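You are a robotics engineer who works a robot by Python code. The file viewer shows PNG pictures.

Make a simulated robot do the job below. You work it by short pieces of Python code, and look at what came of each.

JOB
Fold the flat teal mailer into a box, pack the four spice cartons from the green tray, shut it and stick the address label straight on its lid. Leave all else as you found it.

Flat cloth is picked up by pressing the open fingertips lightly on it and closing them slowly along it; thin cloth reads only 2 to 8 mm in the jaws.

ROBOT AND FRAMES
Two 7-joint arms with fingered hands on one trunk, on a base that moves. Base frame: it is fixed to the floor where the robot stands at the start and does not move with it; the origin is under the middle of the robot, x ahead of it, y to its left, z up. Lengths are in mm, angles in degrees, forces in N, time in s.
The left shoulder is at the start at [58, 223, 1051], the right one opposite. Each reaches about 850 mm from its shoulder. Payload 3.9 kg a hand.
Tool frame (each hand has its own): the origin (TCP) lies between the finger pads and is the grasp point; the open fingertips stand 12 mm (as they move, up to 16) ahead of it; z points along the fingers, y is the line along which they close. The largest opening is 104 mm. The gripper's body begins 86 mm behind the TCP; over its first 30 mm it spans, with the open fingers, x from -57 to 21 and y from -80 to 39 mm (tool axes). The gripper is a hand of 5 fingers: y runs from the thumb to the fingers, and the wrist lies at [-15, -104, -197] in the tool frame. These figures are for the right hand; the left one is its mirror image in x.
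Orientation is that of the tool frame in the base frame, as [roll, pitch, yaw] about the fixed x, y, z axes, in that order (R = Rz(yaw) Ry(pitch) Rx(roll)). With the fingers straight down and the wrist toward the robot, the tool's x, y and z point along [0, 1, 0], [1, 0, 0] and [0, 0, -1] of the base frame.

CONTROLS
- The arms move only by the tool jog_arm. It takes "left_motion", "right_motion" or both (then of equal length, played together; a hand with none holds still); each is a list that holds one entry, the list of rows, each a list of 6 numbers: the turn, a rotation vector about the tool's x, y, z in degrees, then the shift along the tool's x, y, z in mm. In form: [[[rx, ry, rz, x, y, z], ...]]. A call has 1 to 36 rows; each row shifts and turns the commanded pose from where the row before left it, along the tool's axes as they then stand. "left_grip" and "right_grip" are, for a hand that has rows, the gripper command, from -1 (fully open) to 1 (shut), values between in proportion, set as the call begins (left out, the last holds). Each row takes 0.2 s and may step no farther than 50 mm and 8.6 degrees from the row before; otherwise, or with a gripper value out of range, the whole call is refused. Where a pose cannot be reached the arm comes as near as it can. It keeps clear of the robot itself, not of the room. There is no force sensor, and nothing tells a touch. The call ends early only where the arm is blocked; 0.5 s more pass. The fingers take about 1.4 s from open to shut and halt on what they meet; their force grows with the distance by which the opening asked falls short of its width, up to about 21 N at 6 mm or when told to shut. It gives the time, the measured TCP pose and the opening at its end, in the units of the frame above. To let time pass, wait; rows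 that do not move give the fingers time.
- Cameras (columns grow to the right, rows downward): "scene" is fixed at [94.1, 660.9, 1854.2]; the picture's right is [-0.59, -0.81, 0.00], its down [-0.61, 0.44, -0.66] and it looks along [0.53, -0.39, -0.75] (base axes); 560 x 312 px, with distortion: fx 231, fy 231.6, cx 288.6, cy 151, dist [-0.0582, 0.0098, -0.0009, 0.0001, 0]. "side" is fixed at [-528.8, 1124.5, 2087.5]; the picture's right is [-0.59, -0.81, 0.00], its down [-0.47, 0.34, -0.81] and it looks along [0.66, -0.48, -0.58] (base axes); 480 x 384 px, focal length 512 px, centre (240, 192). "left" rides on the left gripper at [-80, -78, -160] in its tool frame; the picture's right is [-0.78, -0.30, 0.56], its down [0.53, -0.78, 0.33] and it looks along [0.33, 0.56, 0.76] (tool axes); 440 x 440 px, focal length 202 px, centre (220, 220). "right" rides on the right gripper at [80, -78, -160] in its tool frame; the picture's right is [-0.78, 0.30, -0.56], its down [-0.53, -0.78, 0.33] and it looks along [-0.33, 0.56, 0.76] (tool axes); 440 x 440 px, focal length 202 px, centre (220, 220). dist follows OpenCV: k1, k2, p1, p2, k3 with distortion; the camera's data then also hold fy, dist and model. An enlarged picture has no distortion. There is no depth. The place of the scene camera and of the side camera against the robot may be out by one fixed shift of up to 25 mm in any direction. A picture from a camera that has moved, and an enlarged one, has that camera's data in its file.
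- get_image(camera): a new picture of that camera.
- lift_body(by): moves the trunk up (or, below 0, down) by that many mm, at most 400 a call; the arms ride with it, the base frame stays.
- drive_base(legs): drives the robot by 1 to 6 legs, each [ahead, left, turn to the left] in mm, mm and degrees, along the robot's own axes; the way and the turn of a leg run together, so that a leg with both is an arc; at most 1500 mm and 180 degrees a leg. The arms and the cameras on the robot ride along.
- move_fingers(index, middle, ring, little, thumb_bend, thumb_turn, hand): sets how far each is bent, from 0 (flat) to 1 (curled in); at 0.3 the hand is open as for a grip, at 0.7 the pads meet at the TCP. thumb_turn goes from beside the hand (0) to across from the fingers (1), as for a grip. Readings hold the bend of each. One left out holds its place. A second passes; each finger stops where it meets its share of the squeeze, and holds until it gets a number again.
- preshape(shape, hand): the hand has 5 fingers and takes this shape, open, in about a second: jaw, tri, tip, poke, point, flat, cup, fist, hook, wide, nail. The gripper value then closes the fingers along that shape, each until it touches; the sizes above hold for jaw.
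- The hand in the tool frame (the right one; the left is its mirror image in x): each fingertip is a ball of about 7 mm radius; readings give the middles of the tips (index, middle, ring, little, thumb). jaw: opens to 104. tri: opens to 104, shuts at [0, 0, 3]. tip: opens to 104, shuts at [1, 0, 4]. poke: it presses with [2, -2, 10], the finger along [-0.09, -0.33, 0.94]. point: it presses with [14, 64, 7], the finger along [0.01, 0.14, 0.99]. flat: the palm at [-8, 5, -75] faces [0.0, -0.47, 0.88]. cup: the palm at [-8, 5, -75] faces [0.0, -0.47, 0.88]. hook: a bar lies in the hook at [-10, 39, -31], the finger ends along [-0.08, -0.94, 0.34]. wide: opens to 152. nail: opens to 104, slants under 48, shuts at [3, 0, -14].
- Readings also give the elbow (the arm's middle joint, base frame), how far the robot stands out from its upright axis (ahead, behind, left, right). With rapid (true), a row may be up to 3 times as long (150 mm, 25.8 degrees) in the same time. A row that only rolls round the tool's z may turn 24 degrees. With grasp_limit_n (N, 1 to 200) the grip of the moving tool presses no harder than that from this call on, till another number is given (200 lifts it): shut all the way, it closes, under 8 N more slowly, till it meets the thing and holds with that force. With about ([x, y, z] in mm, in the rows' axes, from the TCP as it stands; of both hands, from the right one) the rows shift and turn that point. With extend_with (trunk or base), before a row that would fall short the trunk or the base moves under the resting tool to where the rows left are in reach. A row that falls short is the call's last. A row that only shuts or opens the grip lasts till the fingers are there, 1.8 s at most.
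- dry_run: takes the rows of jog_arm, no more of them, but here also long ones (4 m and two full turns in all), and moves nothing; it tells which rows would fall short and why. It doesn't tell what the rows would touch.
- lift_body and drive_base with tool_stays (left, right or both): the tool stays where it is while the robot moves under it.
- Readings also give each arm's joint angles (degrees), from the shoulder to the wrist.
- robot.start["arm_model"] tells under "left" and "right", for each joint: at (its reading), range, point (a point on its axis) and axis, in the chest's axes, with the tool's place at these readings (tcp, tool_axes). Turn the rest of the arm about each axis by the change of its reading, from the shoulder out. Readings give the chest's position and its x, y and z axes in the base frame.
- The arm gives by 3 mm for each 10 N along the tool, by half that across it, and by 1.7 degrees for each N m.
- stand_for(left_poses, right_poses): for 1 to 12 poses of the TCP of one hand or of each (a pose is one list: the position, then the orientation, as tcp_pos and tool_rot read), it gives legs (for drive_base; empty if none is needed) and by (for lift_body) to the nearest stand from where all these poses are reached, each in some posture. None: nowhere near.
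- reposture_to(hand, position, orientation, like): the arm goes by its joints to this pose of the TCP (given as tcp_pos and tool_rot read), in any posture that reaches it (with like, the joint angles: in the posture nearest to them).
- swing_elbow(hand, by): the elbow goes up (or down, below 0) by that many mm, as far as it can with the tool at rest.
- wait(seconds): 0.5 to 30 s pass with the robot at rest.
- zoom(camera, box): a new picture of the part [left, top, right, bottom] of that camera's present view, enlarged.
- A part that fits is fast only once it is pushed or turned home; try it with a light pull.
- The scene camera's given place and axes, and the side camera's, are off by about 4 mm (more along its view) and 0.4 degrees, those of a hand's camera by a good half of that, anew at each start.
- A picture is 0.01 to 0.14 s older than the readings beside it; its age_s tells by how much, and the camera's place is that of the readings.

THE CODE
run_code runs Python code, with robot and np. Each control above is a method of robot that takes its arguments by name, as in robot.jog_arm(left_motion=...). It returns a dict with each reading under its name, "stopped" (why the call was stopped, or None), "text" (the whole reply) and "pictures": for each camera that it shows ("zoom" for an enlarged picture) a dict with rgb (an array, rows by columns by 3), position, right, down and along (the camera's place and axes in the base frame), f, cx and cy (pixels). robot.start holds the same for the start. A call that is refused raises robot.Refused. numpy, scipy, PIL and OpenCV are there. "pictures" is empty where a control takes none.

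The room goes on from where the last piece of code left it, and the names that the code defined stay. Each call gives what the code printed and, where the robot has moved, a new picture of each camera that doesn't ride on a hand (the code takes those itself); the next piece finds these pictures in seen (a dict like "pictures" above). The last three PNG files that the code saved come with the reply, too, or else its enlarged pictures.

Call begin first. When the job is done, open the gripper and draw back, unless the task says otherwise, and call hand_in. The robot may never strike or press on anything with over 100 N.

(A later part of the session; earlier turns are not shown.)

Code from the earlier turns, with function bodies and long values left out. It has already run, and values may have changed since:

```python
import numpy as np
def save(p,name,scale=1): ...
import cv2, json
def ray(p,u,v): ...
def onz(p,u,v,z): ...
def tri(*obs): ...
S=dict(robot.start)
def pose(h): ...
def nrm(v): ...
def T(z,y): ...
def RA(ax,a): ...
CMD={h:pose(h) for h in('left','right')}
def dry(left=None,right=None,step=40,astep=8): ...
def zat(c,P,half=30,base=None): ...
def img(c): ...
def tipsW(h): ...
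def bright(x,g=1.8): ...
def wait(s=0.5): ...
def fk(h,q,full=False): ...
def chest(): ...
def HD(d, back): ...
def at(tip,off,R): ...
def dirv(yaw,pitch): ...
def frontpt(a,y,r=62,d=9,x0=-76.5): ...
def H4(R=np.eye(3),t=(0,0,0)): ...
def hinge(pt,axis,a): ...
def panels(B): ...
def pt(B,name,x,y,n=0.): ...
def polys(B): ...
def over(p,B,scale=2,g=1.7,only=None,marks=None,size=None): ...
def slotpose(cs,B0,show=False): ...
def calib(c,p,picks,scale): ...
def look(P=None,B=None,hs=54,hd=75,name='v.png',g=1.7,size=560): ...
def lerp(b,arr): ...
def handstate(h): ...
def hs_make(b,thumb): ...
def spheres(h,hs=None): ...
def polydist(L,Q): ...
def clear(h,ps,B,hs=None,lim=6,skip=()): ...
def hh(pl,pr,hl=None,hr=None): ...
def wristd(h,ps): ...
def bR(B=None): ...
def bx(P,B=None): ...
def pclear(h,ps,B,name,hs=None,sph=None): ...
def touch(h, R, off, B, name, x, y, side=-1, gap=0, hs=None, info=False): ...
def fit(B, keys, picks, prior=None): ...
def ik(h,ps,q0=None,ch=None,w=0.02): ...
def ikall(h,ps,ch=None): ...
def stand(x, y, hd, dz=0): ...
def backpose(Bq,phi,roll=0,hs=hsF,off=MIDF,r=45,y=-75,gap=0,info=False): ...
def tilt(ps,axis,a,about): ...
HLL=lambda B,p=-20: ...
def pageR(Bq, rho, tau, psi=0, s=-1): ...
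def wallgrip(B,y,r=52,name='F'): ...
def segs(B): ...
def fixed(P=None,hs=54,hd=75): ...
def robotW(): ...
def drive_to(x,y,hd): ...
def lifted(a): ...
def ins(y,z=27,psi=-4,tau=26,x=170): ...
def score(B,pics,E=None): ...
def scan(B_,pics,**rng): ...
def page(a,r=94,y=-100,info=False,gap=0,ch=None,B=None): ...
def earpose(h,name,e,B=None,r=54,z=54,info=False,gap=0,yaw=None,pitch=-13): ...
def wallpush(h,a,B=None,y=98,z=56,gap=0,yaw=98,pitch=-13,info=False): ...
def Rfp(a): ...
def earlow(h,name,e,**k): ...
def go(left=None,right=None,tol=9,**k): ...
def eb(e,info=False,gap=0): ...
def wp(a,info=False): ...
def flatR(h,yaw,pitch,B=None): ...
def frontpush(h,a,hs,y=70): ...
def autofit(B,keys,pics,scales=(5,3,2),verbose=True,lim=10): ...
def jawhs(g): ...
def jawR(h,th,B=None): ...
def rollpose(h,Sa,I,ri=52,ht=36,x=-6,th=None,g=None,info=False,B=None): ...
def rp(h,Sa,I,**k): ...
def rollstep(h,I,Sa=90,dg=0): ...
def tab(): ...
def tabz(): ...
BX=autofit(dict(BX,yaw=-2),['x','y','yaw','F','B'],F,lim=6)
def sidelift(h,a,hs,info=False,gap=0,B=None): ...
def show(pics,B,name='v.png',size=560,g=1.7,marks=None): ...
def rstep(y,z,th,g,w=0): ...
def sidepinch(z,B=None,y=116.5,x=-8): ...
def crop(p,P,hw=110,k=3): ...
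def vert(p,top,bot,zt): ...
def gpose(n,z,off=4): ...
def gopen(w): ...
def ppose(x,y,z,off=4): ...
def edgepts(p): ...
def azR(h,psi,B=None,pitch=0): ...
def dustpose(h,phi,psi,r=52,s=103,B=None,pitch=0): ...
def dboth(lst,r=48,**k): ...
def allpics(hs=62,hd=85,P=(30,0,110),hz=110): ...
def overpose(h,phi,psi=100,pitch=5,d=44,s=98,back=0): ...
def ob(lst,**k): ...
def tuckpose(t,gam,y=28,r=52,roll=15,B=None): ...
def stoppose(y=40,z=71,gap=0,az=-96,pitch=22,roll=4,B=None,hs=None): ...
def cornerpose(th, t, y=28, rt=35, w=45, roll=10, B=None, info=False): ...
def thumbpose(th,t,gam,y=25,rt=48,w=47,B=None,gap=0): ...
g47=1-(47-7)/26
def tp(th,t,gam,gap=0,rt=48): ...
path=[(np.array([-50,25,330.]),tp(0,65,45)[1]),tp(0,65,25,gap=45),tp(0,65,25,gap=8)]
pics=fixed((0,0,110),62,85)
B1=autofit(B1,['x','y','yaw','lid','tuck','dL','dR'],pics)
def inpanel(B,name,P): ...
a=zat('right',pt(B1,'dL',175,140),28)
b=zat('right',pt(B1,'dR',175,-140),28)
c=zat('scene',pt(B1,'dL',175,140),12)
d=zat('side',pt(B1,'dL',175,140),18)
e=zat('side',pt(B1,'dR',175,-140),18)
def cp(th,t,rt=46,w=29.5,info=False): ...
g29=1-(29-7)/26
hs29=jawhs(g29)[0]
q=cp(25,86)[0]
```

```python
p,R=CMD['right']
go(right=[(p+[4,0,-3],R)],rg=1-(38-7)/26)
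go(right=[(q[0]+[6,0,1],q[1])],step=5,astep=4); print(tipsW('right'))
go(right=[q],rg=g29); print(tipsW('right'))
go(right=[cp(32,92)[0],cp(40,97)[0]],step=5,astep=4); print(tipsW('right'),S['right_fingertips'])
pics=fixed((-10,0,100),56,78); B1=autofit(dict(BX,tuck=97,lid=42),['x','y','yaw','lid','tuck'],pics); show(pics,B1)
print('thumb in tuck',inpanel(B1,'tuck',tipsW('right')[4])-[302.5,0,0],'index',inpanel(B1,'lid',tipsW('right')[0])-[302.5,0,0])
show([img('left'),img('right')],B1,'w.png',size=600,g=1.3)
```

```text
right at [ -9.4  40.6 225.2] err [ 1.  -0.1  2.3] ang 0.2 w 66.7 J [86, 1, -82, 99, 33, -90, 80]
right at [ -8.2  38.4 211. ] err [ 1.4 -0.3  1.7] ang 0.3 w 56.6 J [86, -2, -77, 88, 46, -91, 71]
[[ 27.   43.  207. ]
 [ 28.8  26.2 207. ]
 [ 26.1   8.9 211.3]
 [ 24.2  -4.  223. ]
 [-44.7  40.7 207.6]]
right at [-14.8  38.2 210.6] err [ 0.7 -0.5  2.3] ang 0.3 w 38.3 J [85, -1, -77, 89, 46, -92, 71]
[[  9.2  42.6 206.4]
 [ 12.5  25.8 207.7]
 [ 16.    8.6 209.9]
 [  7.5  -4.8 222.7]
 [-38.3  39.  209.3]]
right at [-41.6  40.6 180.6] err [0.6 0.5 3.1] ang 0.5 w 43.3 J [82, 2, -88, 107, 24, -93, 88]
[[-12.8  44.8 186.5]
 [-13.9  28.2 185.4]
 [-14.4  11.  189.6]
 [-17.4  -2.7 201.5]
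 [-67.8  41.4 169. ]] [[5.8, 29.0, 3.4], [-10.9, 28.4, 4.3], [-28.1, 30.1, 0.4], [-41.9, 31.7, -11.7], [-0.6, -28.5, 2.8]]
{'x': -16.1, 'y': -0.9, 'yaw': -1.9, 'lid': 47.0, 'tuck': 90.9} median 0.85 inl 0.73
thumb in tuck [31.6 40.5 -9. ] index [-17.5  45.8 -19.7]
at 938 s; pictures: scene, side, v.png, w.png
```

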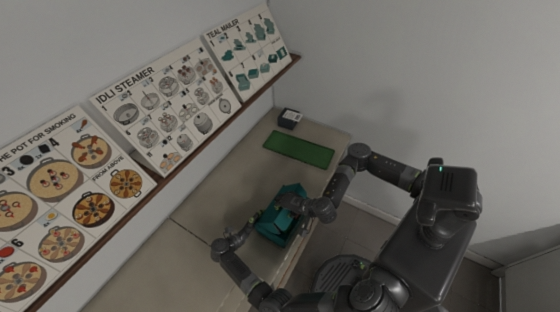

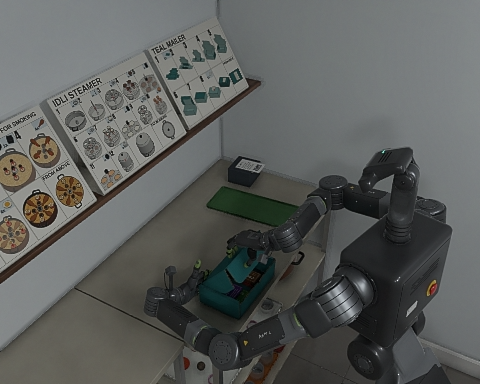

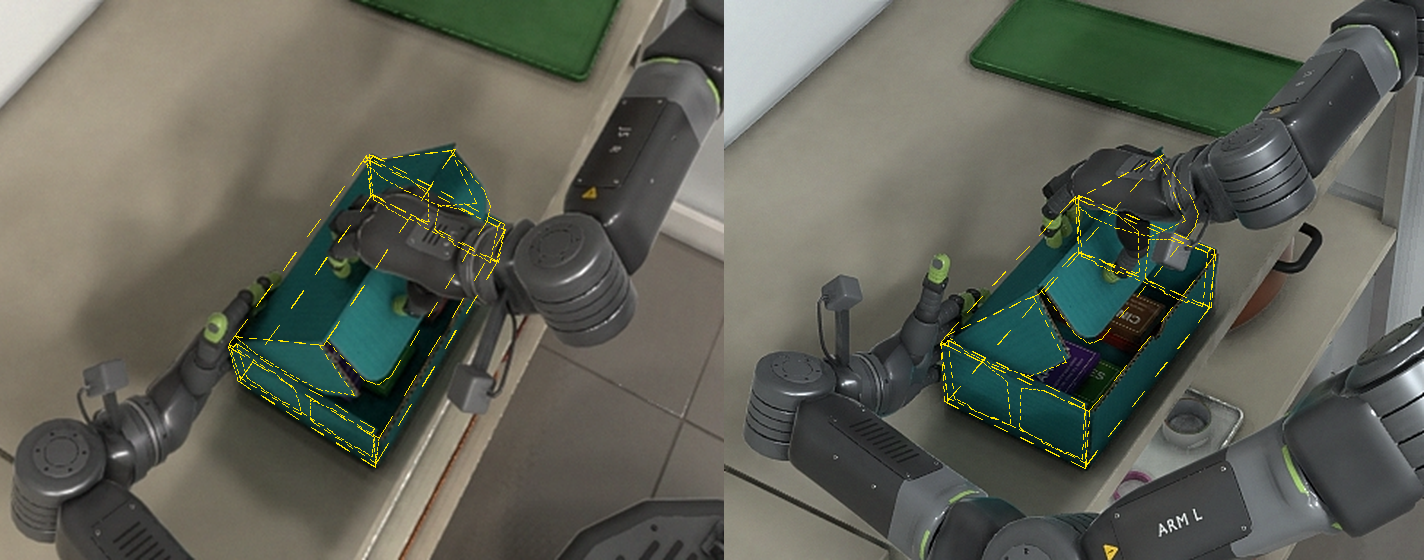

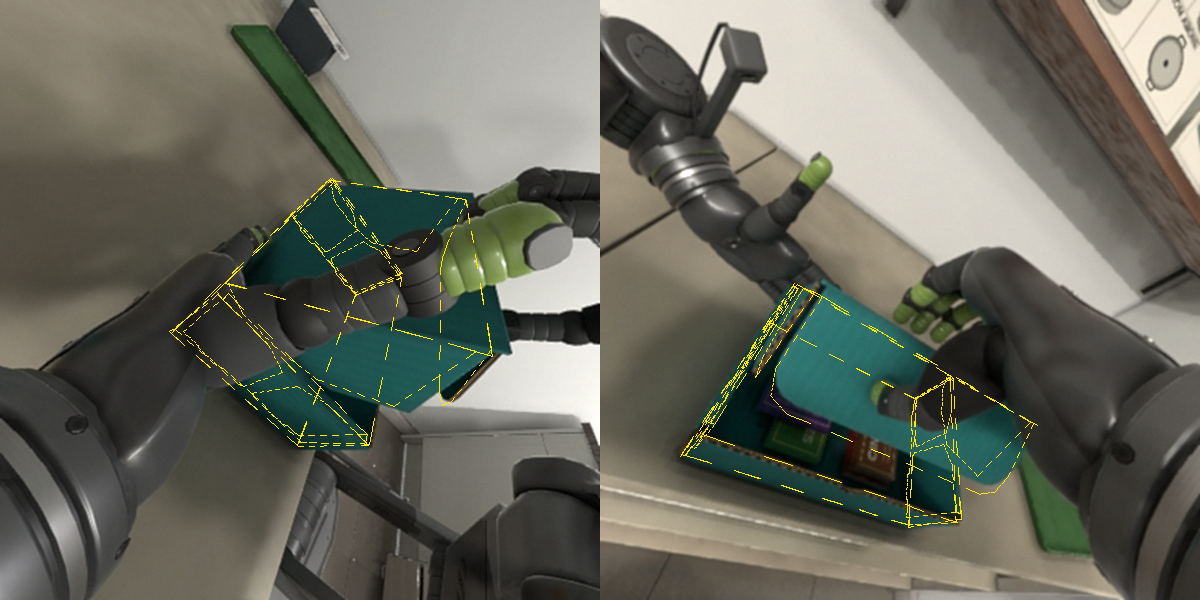

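```python
P=pt(B1,'tuck',335,100)
Z1=zat('scene',P,17); Z2=zat('side',P,24); Z3=zat('left',P,60); Z4=zat('right',P,60)
def sheet(ps,B=None,size=620,g=1.9):
    o=[over(p,B,size=size,g=g) for p in ps]; m=min(a.shape[0] for a in o); offs=np.cumsum([0]+[a.shape[1] for a in o]); 
    return np.hstack([a[:m] for a in o]),offs,[size/p['rgb'].shape[0] for p in ps]
im,o1,k1=sheet([Z1,Z2]); save(im,'v.png'); im,o2,k2=sheet([Z3,Z4]); save(im,'w.png'); print(o1,k1,o2,k2)
```

```text
[   0 1112 1887] [1.9871794871794872, 1.6145833333333333] [   0  620 1240] [1.4090909090909092, 1.4090909090909092]
at 938 s; pictures: v.png, w.png
```

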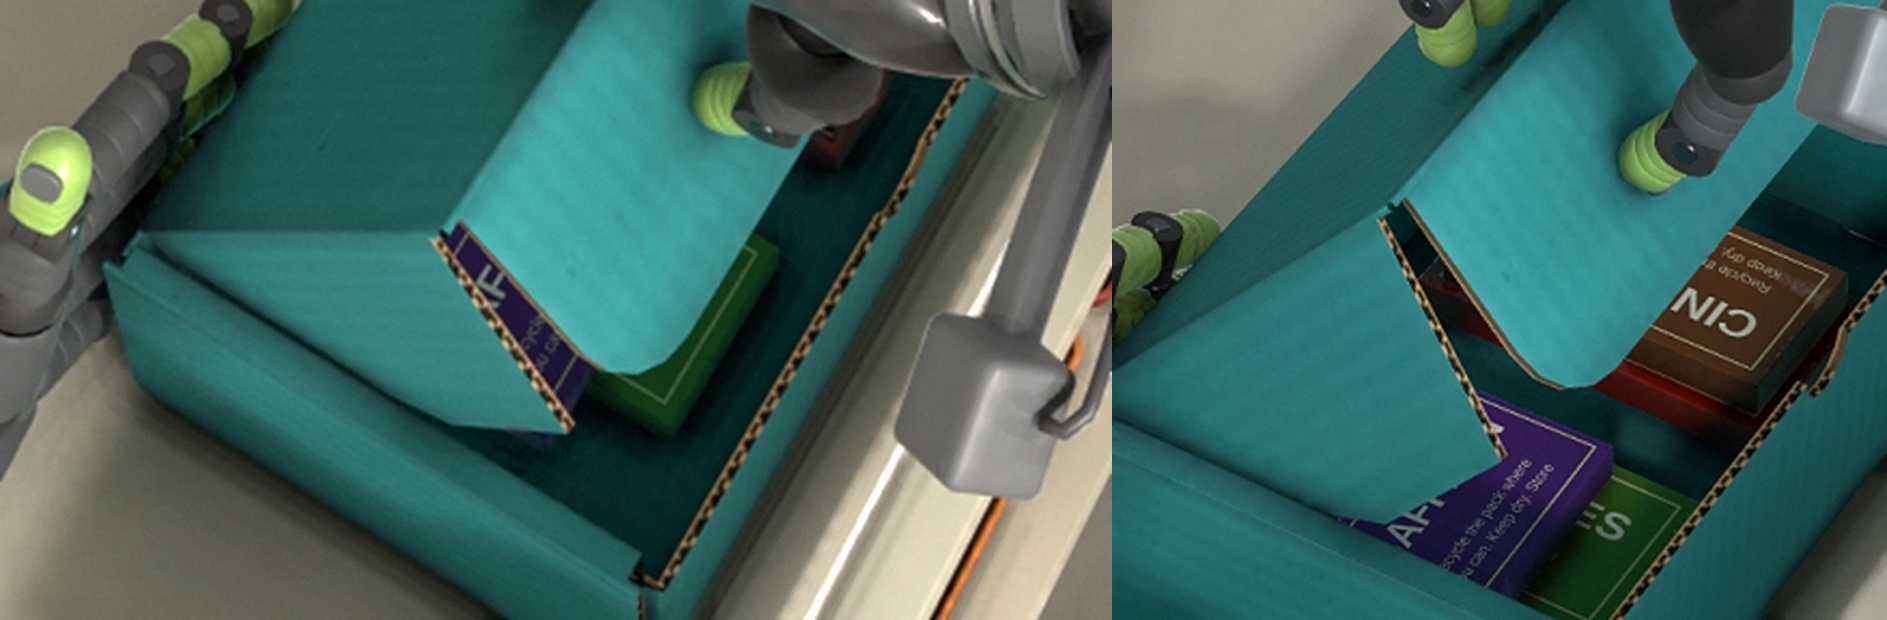

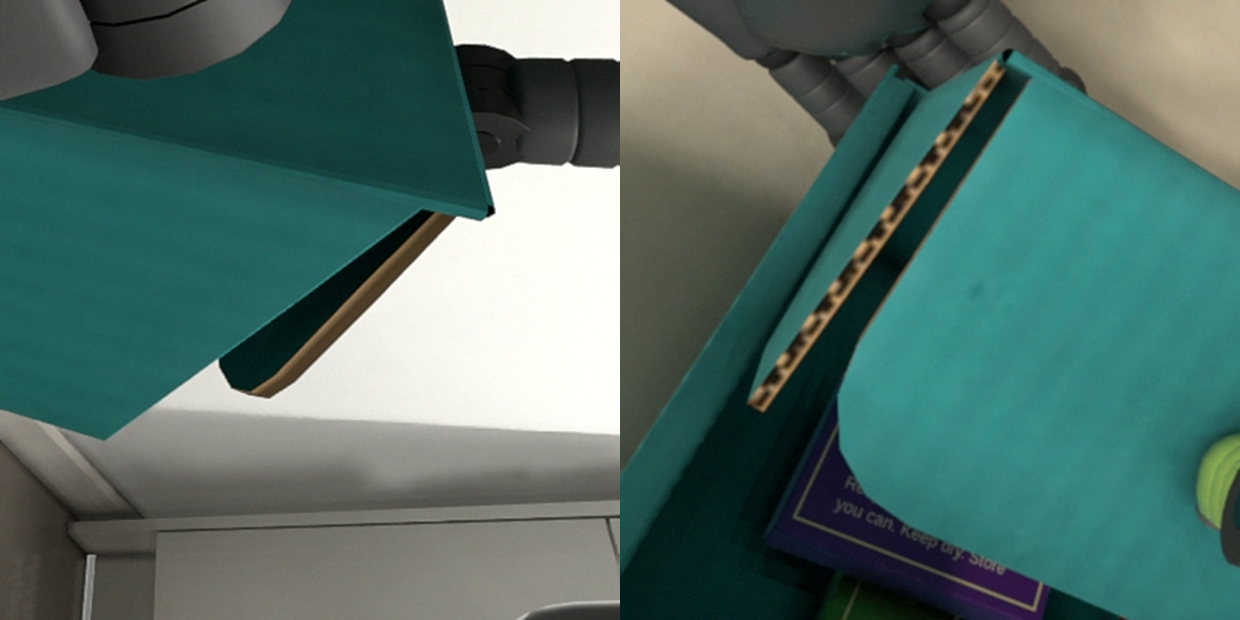

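```python
def pk(i,u,v):
    if i<2: return ((Z1,Z2)[i],(u-o1[i])/k1[i],v/k1[i])
    return ((Z3,Z4)[i-2],(u-o2[i-2])/k2[i-2],v/k2[i-2])
def tob(P,B=None):
    B=B or BX; return RA('z',-B['yaw'])@(np.asarray(P)-[B['x'],B['y'],0])
res={}
for n,obs in dict(root=[(0,463,221),(1,1407,200),(3,1031,78)],v1=[(0,580,349),(1,1504,345),(3,859,342)],tip=[(0,690,337),(1,1618,364),(3,865,497)],dust=[(0,571,432),(1,1504,458),(2,105,440),(3,749,403)],hinge=[(0,143,234),(3,922,88)],lidc=[(0,443,229),(1,1393,203),(2,494,210),(3,1008,50)]).items():
    X,e=tri(*[pk(*o) for o in obs]); res[n]=X; print(n,X,tob(X),e)
print('front top',tob(onz(*pk(0,655,585),77.5)),tob(onz(*pk(0,880,215),77.5)),tob(onz(*pk(1,1797,383),77.5)))
d=tob(res['tip'])-tob(res['root']); l=tob(res['root'])-tob(res['hinge'])
print('tuck len',np.hypot(d[0],d[2]),'abs ang',np.degrees(np.arctan2(-d[0],d[2])),'lid len',np.hypot(l[0],l[2]),np.degrees(np.arctan2(-l[0],l[2])))
e=tob(res['tip'])-tob(res['hinge']); print('hinge-tip',np.hypot(e[0],e[2]),tob(tipsW('right')[4]),tob(tipsW('right')[0]))
```

```text
root [-40.4 107.  196.4] [-27.5 109.  196.4] [0.6, 0.9, 0.7]
v1 [-68.5 107.1 160. ] [-55.6 107.7 160. ] [1.2, 1.4, 0.7]
tip [-89.5  94.  155.4] [-75.9  93.6 155.4] [3.7, 2.3, 3.2]
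dust [-68.6 113.2 126.1] [-56.  113.8 126.1] [1.3, 1.5, 1.4, 2.1]
hinge [ 56.2 110.2  86.3] [ 68.8 116.9  86.3] [1.0, 1.0]
lidc [-36.7 110.1 194.5] [-24.  112.2 194.5] [0.8, 1.3, 1.4, 2.2]
front top [-82.6 118.   77.5] [-81.1  11.2  77.5] [-80.2  11.   77.5]
tuck len 63.42008360018707 abs ang 130.2375513892891 lid len 146.22490484932885 41.181583645503984
hinge-tip 160.3415362236534 [-51.7  42.1 169. ] [  3.1  48.2 186.5]
at 938 s; pictures: none, as the robot has not moved
```

```python
def plane(a,b):
    o,d1=ray(*a); o,d2=ray(*b); return o,nrm(np.cross(d1,d2))
pl=[plane(pk(2,455,216),pk(2,298,375)),plane(pk(3,1031,78),pk(3,859,342)),plane(pk(0,463,221),pk(0,580,349)),plane(pk(1,1407,200),pk(1,1504,345))]
N=np.array([n for o,n in pl]); dvec=np.linalg.svd(N)[2][-1]; db=RA('z',-BX['yaw'])@dvec; db*=-np.sign(db[2]); print(np.round(db,3),np.degrees(np.arctan2(-db[0],db[2])),N@dvec*57)
def ony(a,y):
    o,d=ray(*a); o=tob(o); d=RA('z',-BX['yaw'])@d; return o+d*(y-o[1])/d[1]
for uv in((455,216),(298,375),(268,398),(494,210)): print(uv,[ony(pk(2,*uv),y) for y in (107,95)])
print(tri(pk(2,298,375),pk(3,859,342)), tob(tri(pk(2,298,375),pk(3,859,342))[0]))
print(tob(tri(pk(2,268,398),pk(3,837,392))[0]),tri(pk(2,268,398),pk(3,837,392))[1])
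print('cams',tob(Z3['position']) if 'position' in Z3 else Z3.keys())
```

```text
[-0.6 -0.  -0.8] 140.31718120558708 [-0.4 -0.3 -0.7  1. ]
(455, 216) [array([-28.7, 107. , 187.7]), array([-40.7,  95. , 184.6])]
(298, 375) [array([-54.6, 107. , 156.7]), array([-69.2,  95. , 150.4])]
(268, 398) [array([-59.1, 107. , 150.1]), array([-74.1,  95. , 143.1])]
(494, 210) [array([-29. , 107. , 191.9]), array([-41. ,  95. , 189.2])]
(array([-67.1, 106.9, 156.8]), [0.2, 0.2]) [-54.2 107.6 156.8]
[-59.4 106.4 150. ] [0.2, 0.2]
cams [ 87.9 224.  218. ]
at 938 s; pictures: none, as the robot has not moved
```

```python
Hh=np.array([76.,81]); LL=150.
def geo(th,t,r=42,w=28.8,y=42):
    a=np.radians(th+t); q=np.radians(th); l=np.array([-np.sin(q),np.cos(q)]); C_=Hh+LL*l
    Tm=C_+r*np.array([-np.sin(a),np.cos(a)])+7.3*np.array([np.cos(a),np.sin(a)])
    ss=np.linspace(0,100,401); Fg=Hh+(LL-ss[:,None])*l+7.6*np.array([np.cos(q),np.sin(q)]); i=np.argmin(np.abs(np.linalg.norm(Fg-Tm,axis=1)-2*w)); Fg=Fg[i]
    yv=nrm(np.array([Fg[0]-Tm[0],0,Fg[1]-Tm[1]])); R=bR()@T(np.cross([0,1,0],yv)*np.sign(np.cross([0,1,0],yv)[2])*-1,yv)
    m=(Tm+Fg)/2; tip=C_+70*np.array([-np.sin(a),np.cos(a)])+1.3*np.array([np.cos(a),np.sin(a)])
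    return (bx([m[0],y,m[1]])-R@[0,0,3.3]-[0.6,0,2.6],R),Tm,Fg,tip
for a in((44,102,40),(50,105,42),(58,105,42),(64,105,42),(69,105,40),(73,104,36)):
    g=geo(*a); print(a,g[0][0],np.round(g[0][1][:,2],2),g[1],g[2],'tip',g[3])
go(right=[geo(*a)[0] for a in((44,102,40),(50,105,42),(57,105,42))],step=4,astep=3)
def lidlook():
    global Z1,Z2,Z3,Z4,o1,k1,o2,k2
    P=bx([-65,100,105])
    Z1=zat('scene',P,17); Z2=zat('side',P,24); Z3=zat('left',P,60); Z4=zat('right',bx([-70,85,95]),70)
    im,o1,k1=sheet([Z1,Z2]); save(im,'v.png'); im,o2,k2=sheet([Z3,Z4]); save(im,'w.png')
    t=tipsW('right'); print('thumb',tob(t[4]),'index',tob(t[0]),'mid',tob(t[1]),'stop',tipsW('left')[0])
lidlook(); print(geo(57,105,42)[1:])
```

```text
(44, 102, 40) [-45.6  40.2 165.9] [ 0.2 -0.  -1. ] [-56.6 159.8] [  0.  170.6] tip [-68.4 131.6]
(50, 105, 42) [-54.1  40.6 153. ] [ 0.3 -0.  -0.9] [-63.3 142.4] [ -9.3 162.5] tip [-69.7 114.5]
(58, 105, 42) [-63.4  41.  136.5] [ 0.5 -0.  -0.9] [-70.5 122.5] [-19.8 149.8] tip [-72.9  93.9]
(64, 105, 42) [-68.8  41.3 123.3] [ 0.6 -0.  -0.8] [-74.  106.9] [-26.5 139.4] tip [-73.5  78.3]
(69, 105, 40) [-70.7  41.4 112.6] [ 0.6 -0.  -0.8] [-75.5  95.7] [-28.6 129.3] tip [-72.6  65.3]
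(73, 104, 36) [-71.   41.4 105.2] [ 0.6 -0.  -0.8] [-76.6  89.3] [-28.4 120.9] tip [-72.4  55. ]
right at [-62.3  41.3 140.3] err [0.1 0.3 1.7] ang 0.4 w 43.0 J [77, 2, -98, 111, 8, -96, 96]
thumb [-70.3  41.7 124.8] index [-18.9  48.2 150.5] mid [-18.9  31.5 149.4] stop [70.3 37.9 70. ]
(array([-69.7, 125. ]), array([-18.6, 151.5]), array([-72.7,  96.5]))
at 941 s; pictures: scene, side, v.png, w.png
```

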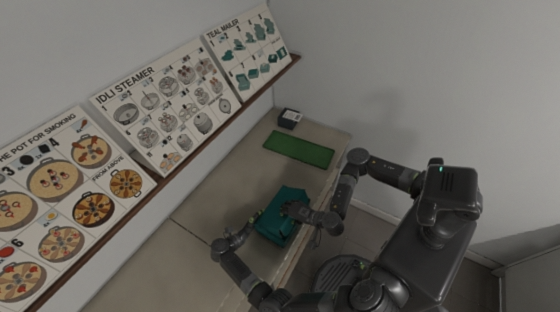

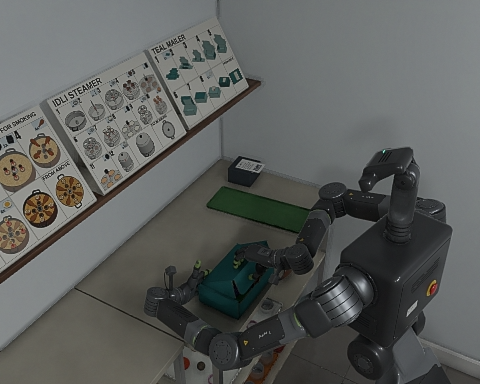

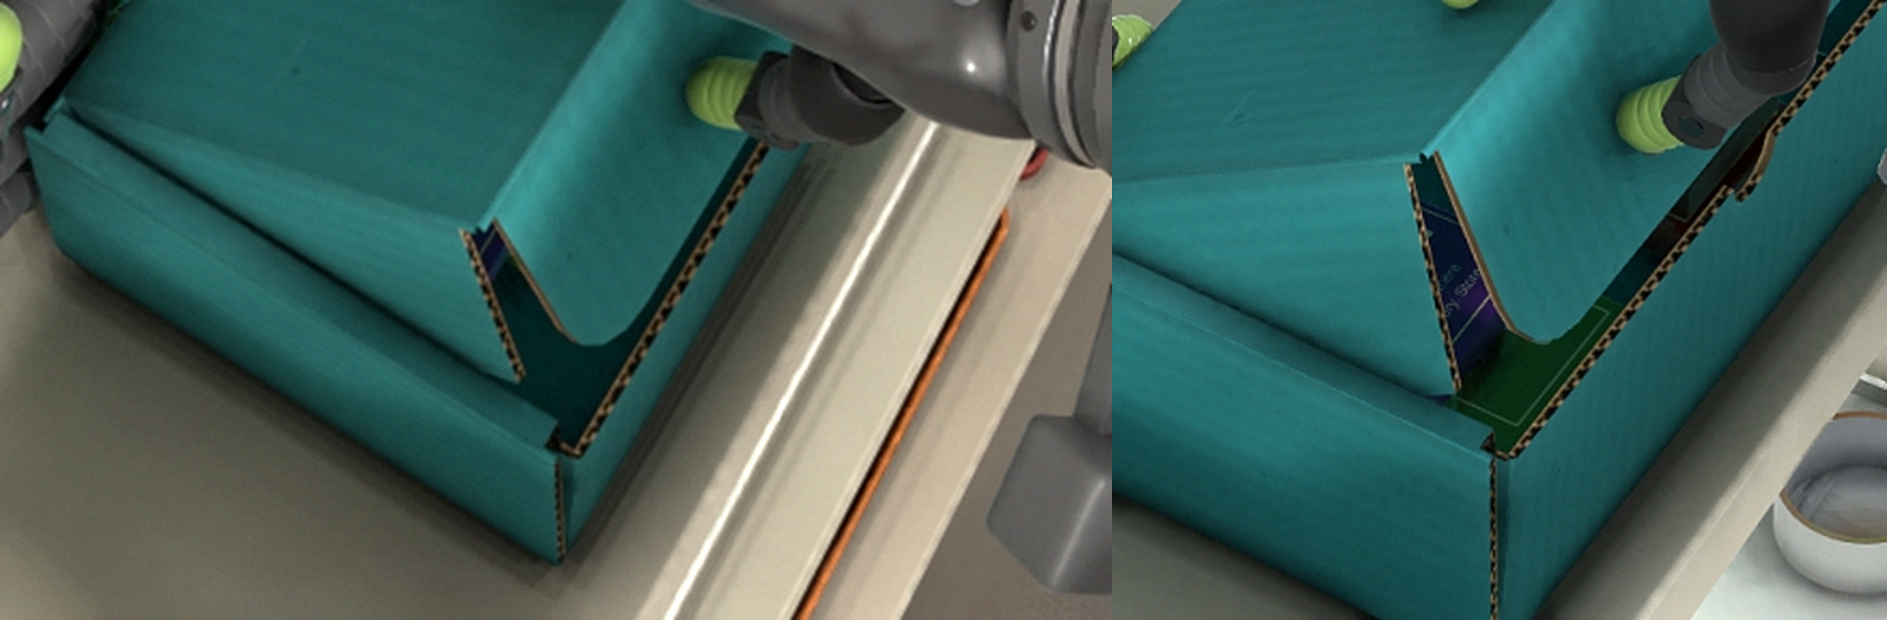

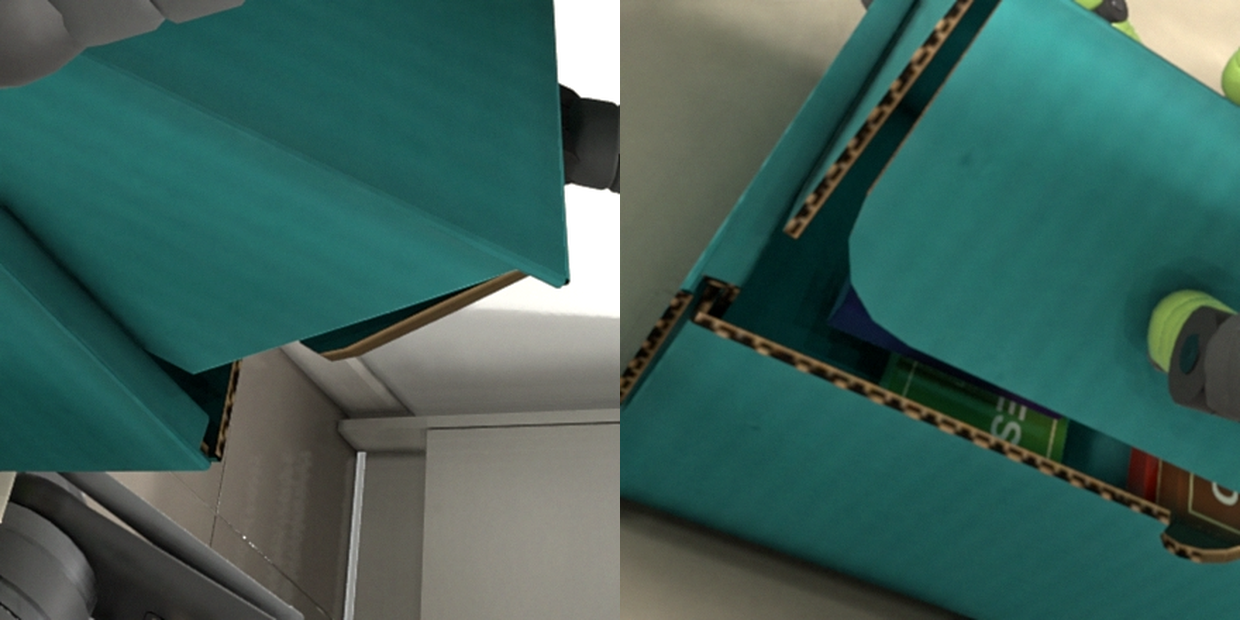

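```python
def xz(obs):
    A=[];b=[]
    for o_ in obs:
        o,d=ray(*pk(*o_)); o=tob(o); d=RA('z',-BX['yaw'])@d; n=nrm(np.array([d[2],-d[0]])); A.append(n); b.append(n@o[[0,2]])
    A=np.array(A); b=np.array(b); x=np.linalg.lstsq(A,b,rcond=None)[0]; return x,np.round(A@x-b,1)
print('tip',xz([(0,632,326),(1,1573,325),(3,874,322),(3,1100,421)]))
print('wall top',xz([(0,620,385),(1,1600,338),(3,874,389),(3,1100,487)]))
print('v1',tob(tri(pk(2,368,347),pk(3,868,190))[0]),'v2',tob(tri(pk(2,331,361),pk(3,848,238))[0]),'corner',ony(pk(2,568,283),112))
zr=zat('right',bx([-70,-100,85]),50); zs=zat('scene',bx([-30,-110,85]),16); zd=zat('side',bx([-50,-110,85]),24)
im,_,_=sheet([z for z in (zr,zs,zd) if z is not None],size=480); save(im,'v.png')
```

```text
tip (array([-80.5,  99.3]), array([ 0.3, -0.7, -0.3,  0.8]))
wall top (array([-81.8,  83.2]), array([-0.2,  0.5, -0.3, -0.1]))
v1 [-68.5 108.  115.7] v2 [-72.3 106.6 106. ] corner [-51.3 112.  158.4]
at 941 s; pictures: v.png
```

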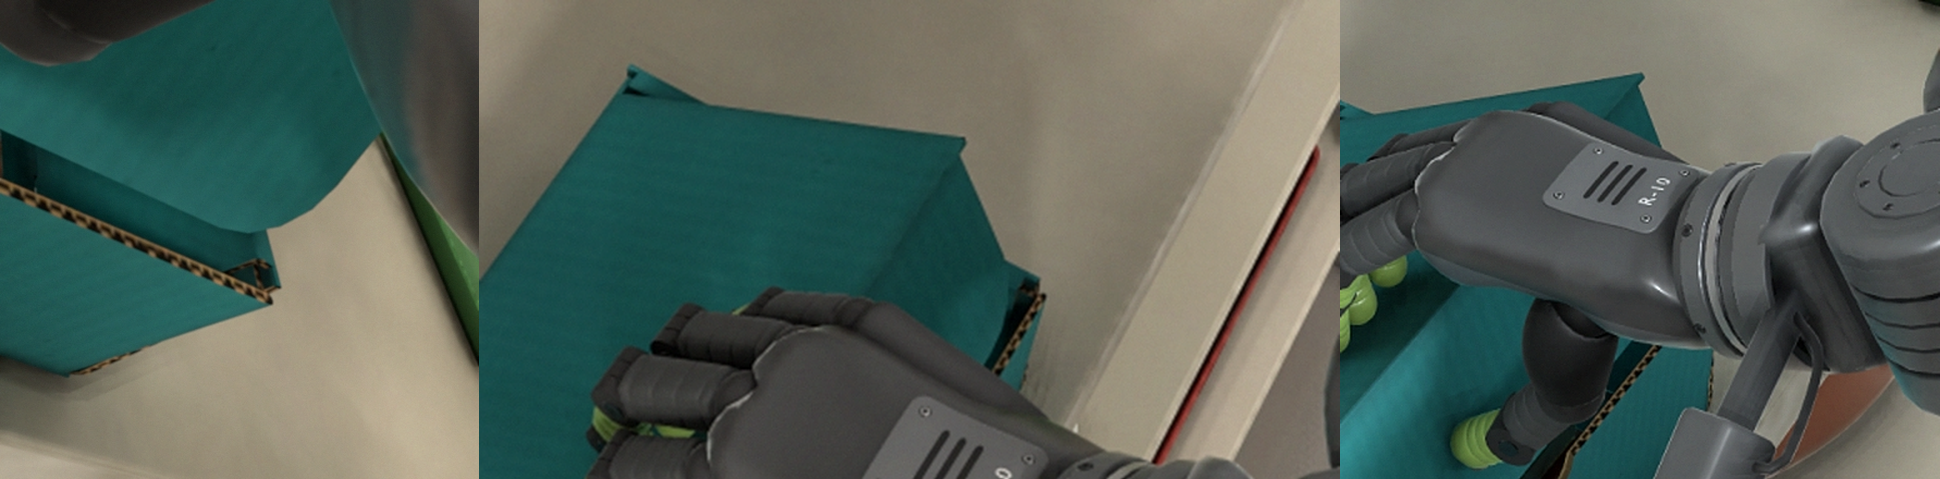

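```python
go(right=[geo(57,110,42)[0]],step=3,astep=3)
go(right=[geo(61,110,42)[0]],step=3,astep=3)
lidlook(); print(geo(61,110,42)[1:])
```

```text
right at [-59.3  41.6 136.1] err [-0.5  0.8 -0.5] ang 0.2 w 43.8 J [78, 2, -99, 110, 10, -95, 96]
right at [-63.1  40.5 129.7] err [-0.6 -0.5  1.5] ang 0.2 w 43.2 J [77, 2, -102, 111, 4, -96, 99]
thumb [-71.2  41.9 111.8] index [-20.3  47.3 141.4] mid [-20.3  30.6 140.3] stop [71.5 36.8 70.3]
(array([-69. , 113.4]), array([-19.4, 142.6]), array([-67.4,  84.8]))
at 944 s; pictures: scene, side, v.png, w.png
```

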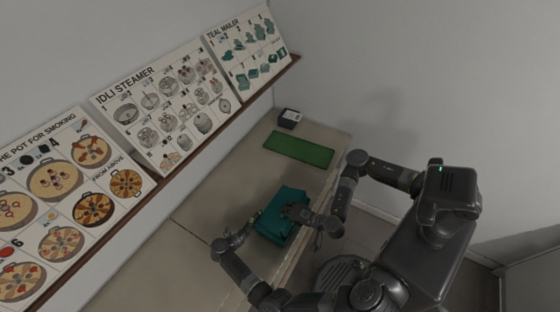

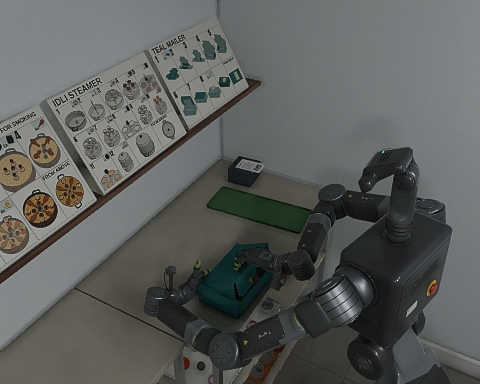

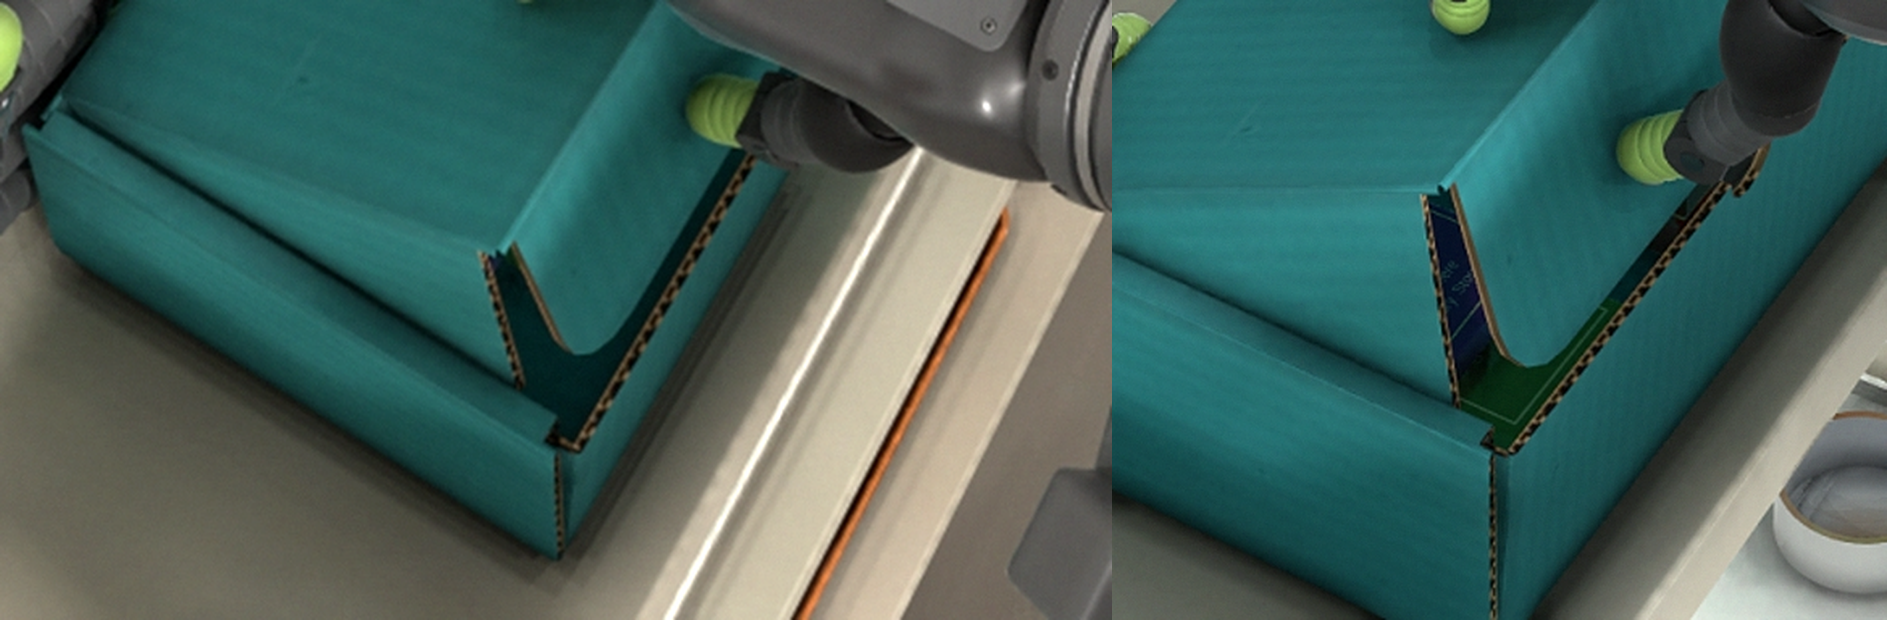

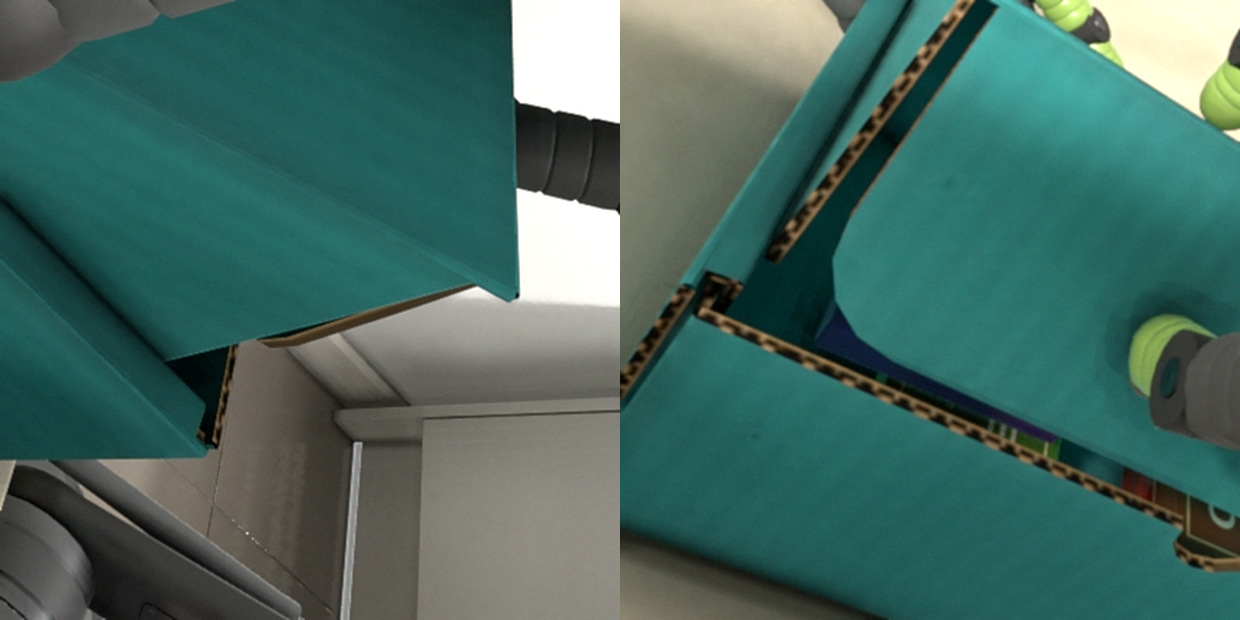

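```python
go(right=[geo(64,110,42)[0],geo(67.5,110,41)[0]],step=3,astep=3)
lidlook(); print(geo(67.5,110,41)[1:])
```

```text
right at [-67.9  41.3 117. ] err [-1.2  0.1  2.6] ang 0.5 w 44.2 J [75, 2, -106, 111, -4, -97, 101]
thumb [-75.9  42.   96.9] index [-26.1  47.9 130.7] mid [-26.   31.2 129.7] stop [71.4 36.8 70.3]
(array([-71.7,  97.8]), array([-24.6, 130.9]), array([-66.9,  68.5]))
at 945 s; pictures: scene, side, v.png, w.png
```

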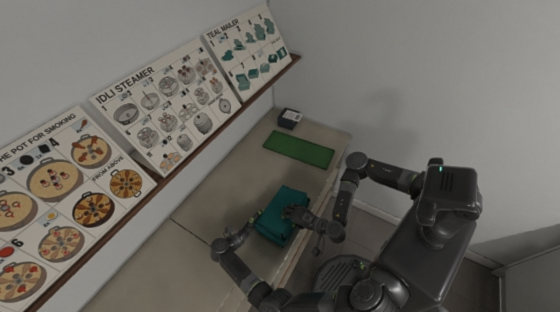

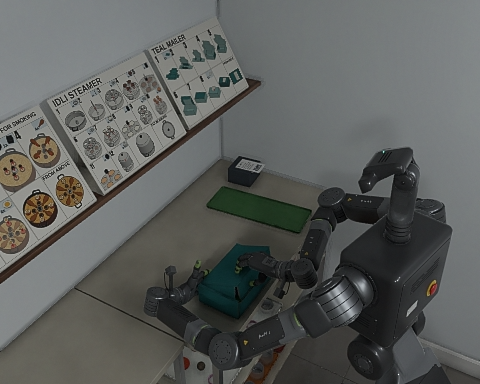

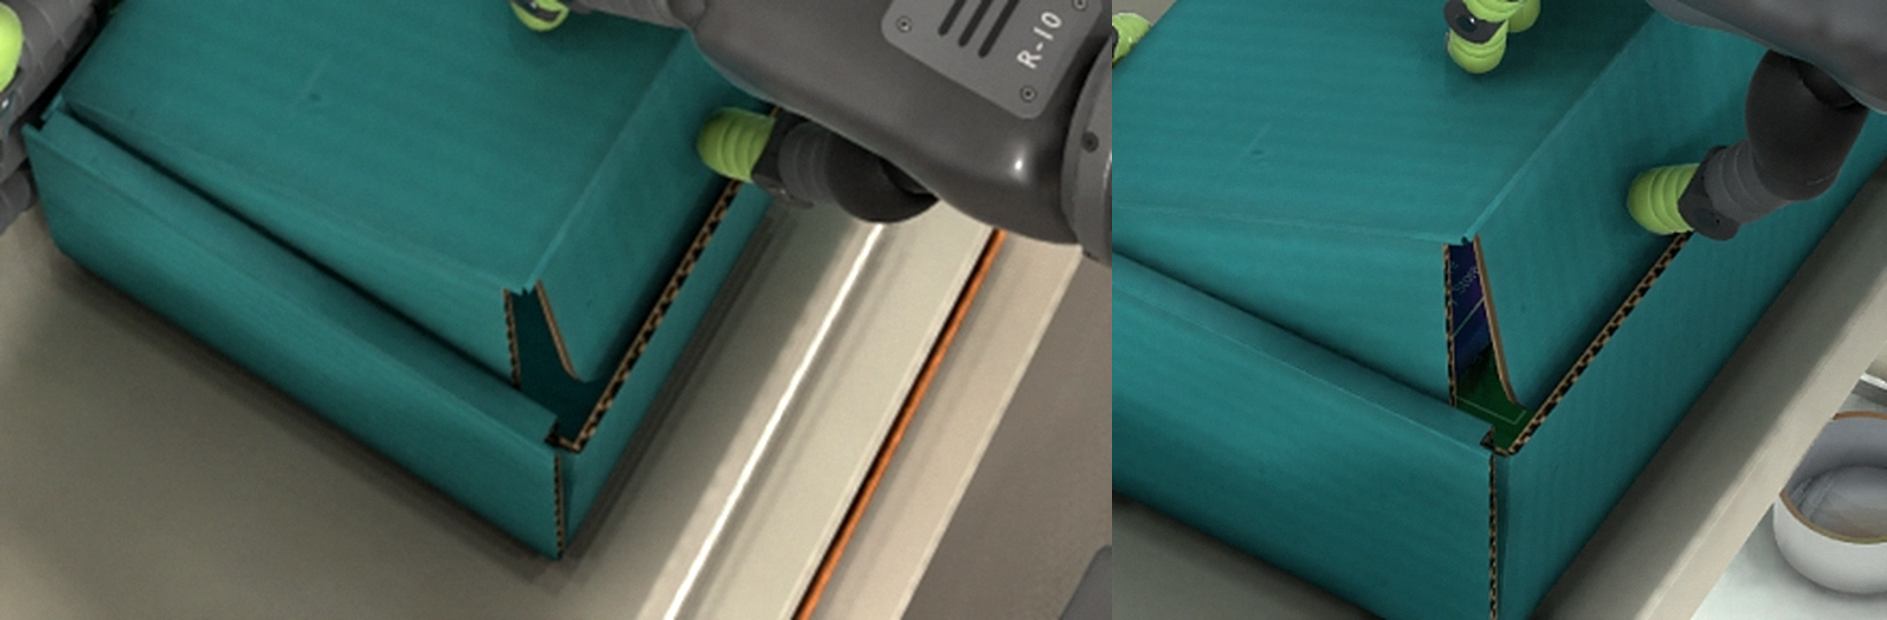

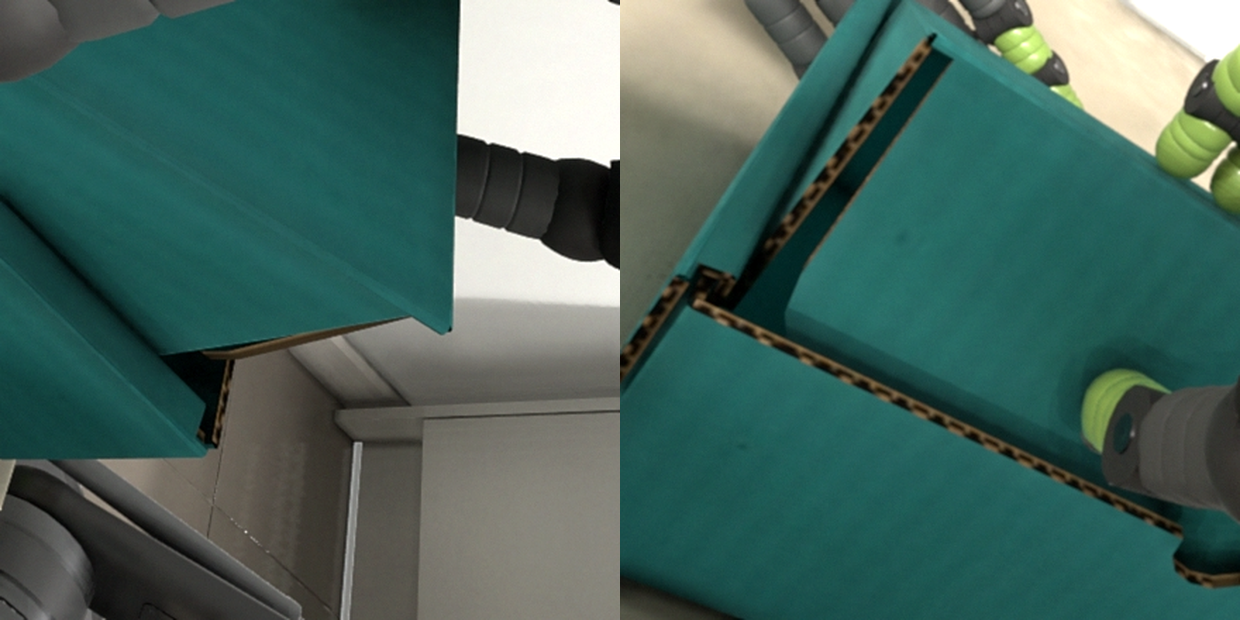

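```python
def geo2(th,Tm,w=28.8,y=42,n=7.0):
    q=np.radians(th); l=np.array([-np.sin(q),np.cos(q)]); Tm=np.array(Tm,float)
    ss=np.linspace(10,100,361); Fg=Hh+(LL-ss[:,None])*l+n*np.array([np.cos(q),np.sin(q)]); i=np.argmin(np.abs(np.linalg.norm(Fg-Tm,axis=1)-2*w)); Fg=Fg[i]
    yv=nrm(np.array([Fg[0]-Tm[0],0,Fg[1]-Tm[1]])); zv=np.cross([0,1,0],yv); zv*=-np.sign(zv[2]); R=bR()@T(zv,yv); m=(Tm+Fg)/2
    return (bx([m[0],y,m[1]])-R@[0,0,3.3]-[0,0,2.0],R),Fg
SEQ=[(72,(-74,94)),(76,(-77,93)),(79,(-81,93)),(82,(-86,94))]
for a in SEQ: print(geo2(*a)[0][0],geo2(*a)[1])
print(dry(right=[geo2(*a)[0] for a in SEQ]+[geo2(90,(-88,96))[0]]))
go(right=[geo2(*a)[0] for a in SEQ],step=3,astep=2.5)
lidlook()
```

```text
[-66.1  41.2 108.2] [-22.9 120.5]
[-67.2  41.2 104. ] [-23.  112.9]
[-70.1  41.4 101.6] [-25.2 107.8]
[-74.1  41.6  99.7] [-29.  102.8]
every row is in reach
right fingertips at the last pose, as now bent (base frame): [[464.0, 408.0, 866.0], [470.0, 392.0, 866.0], [478.0, 377.0, 870.0], [486.0, 365.0, 881.0], [411.0, 380.0, 875.0]]
right at [-73.4  41.6 101.2] err [0.7 0.1 1.5] ang 0.2 w 43.6 J [76, 3, -93, 105, 26, -91, 90]
thumb [-86.7  42.1  94.1] index [-28.1  47.9 102.3] mid [-28.8  32.1 102.4] stop [70.8 36.5 70. ]
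at 948 s; pictures: scene, side, v.png, w.png
```

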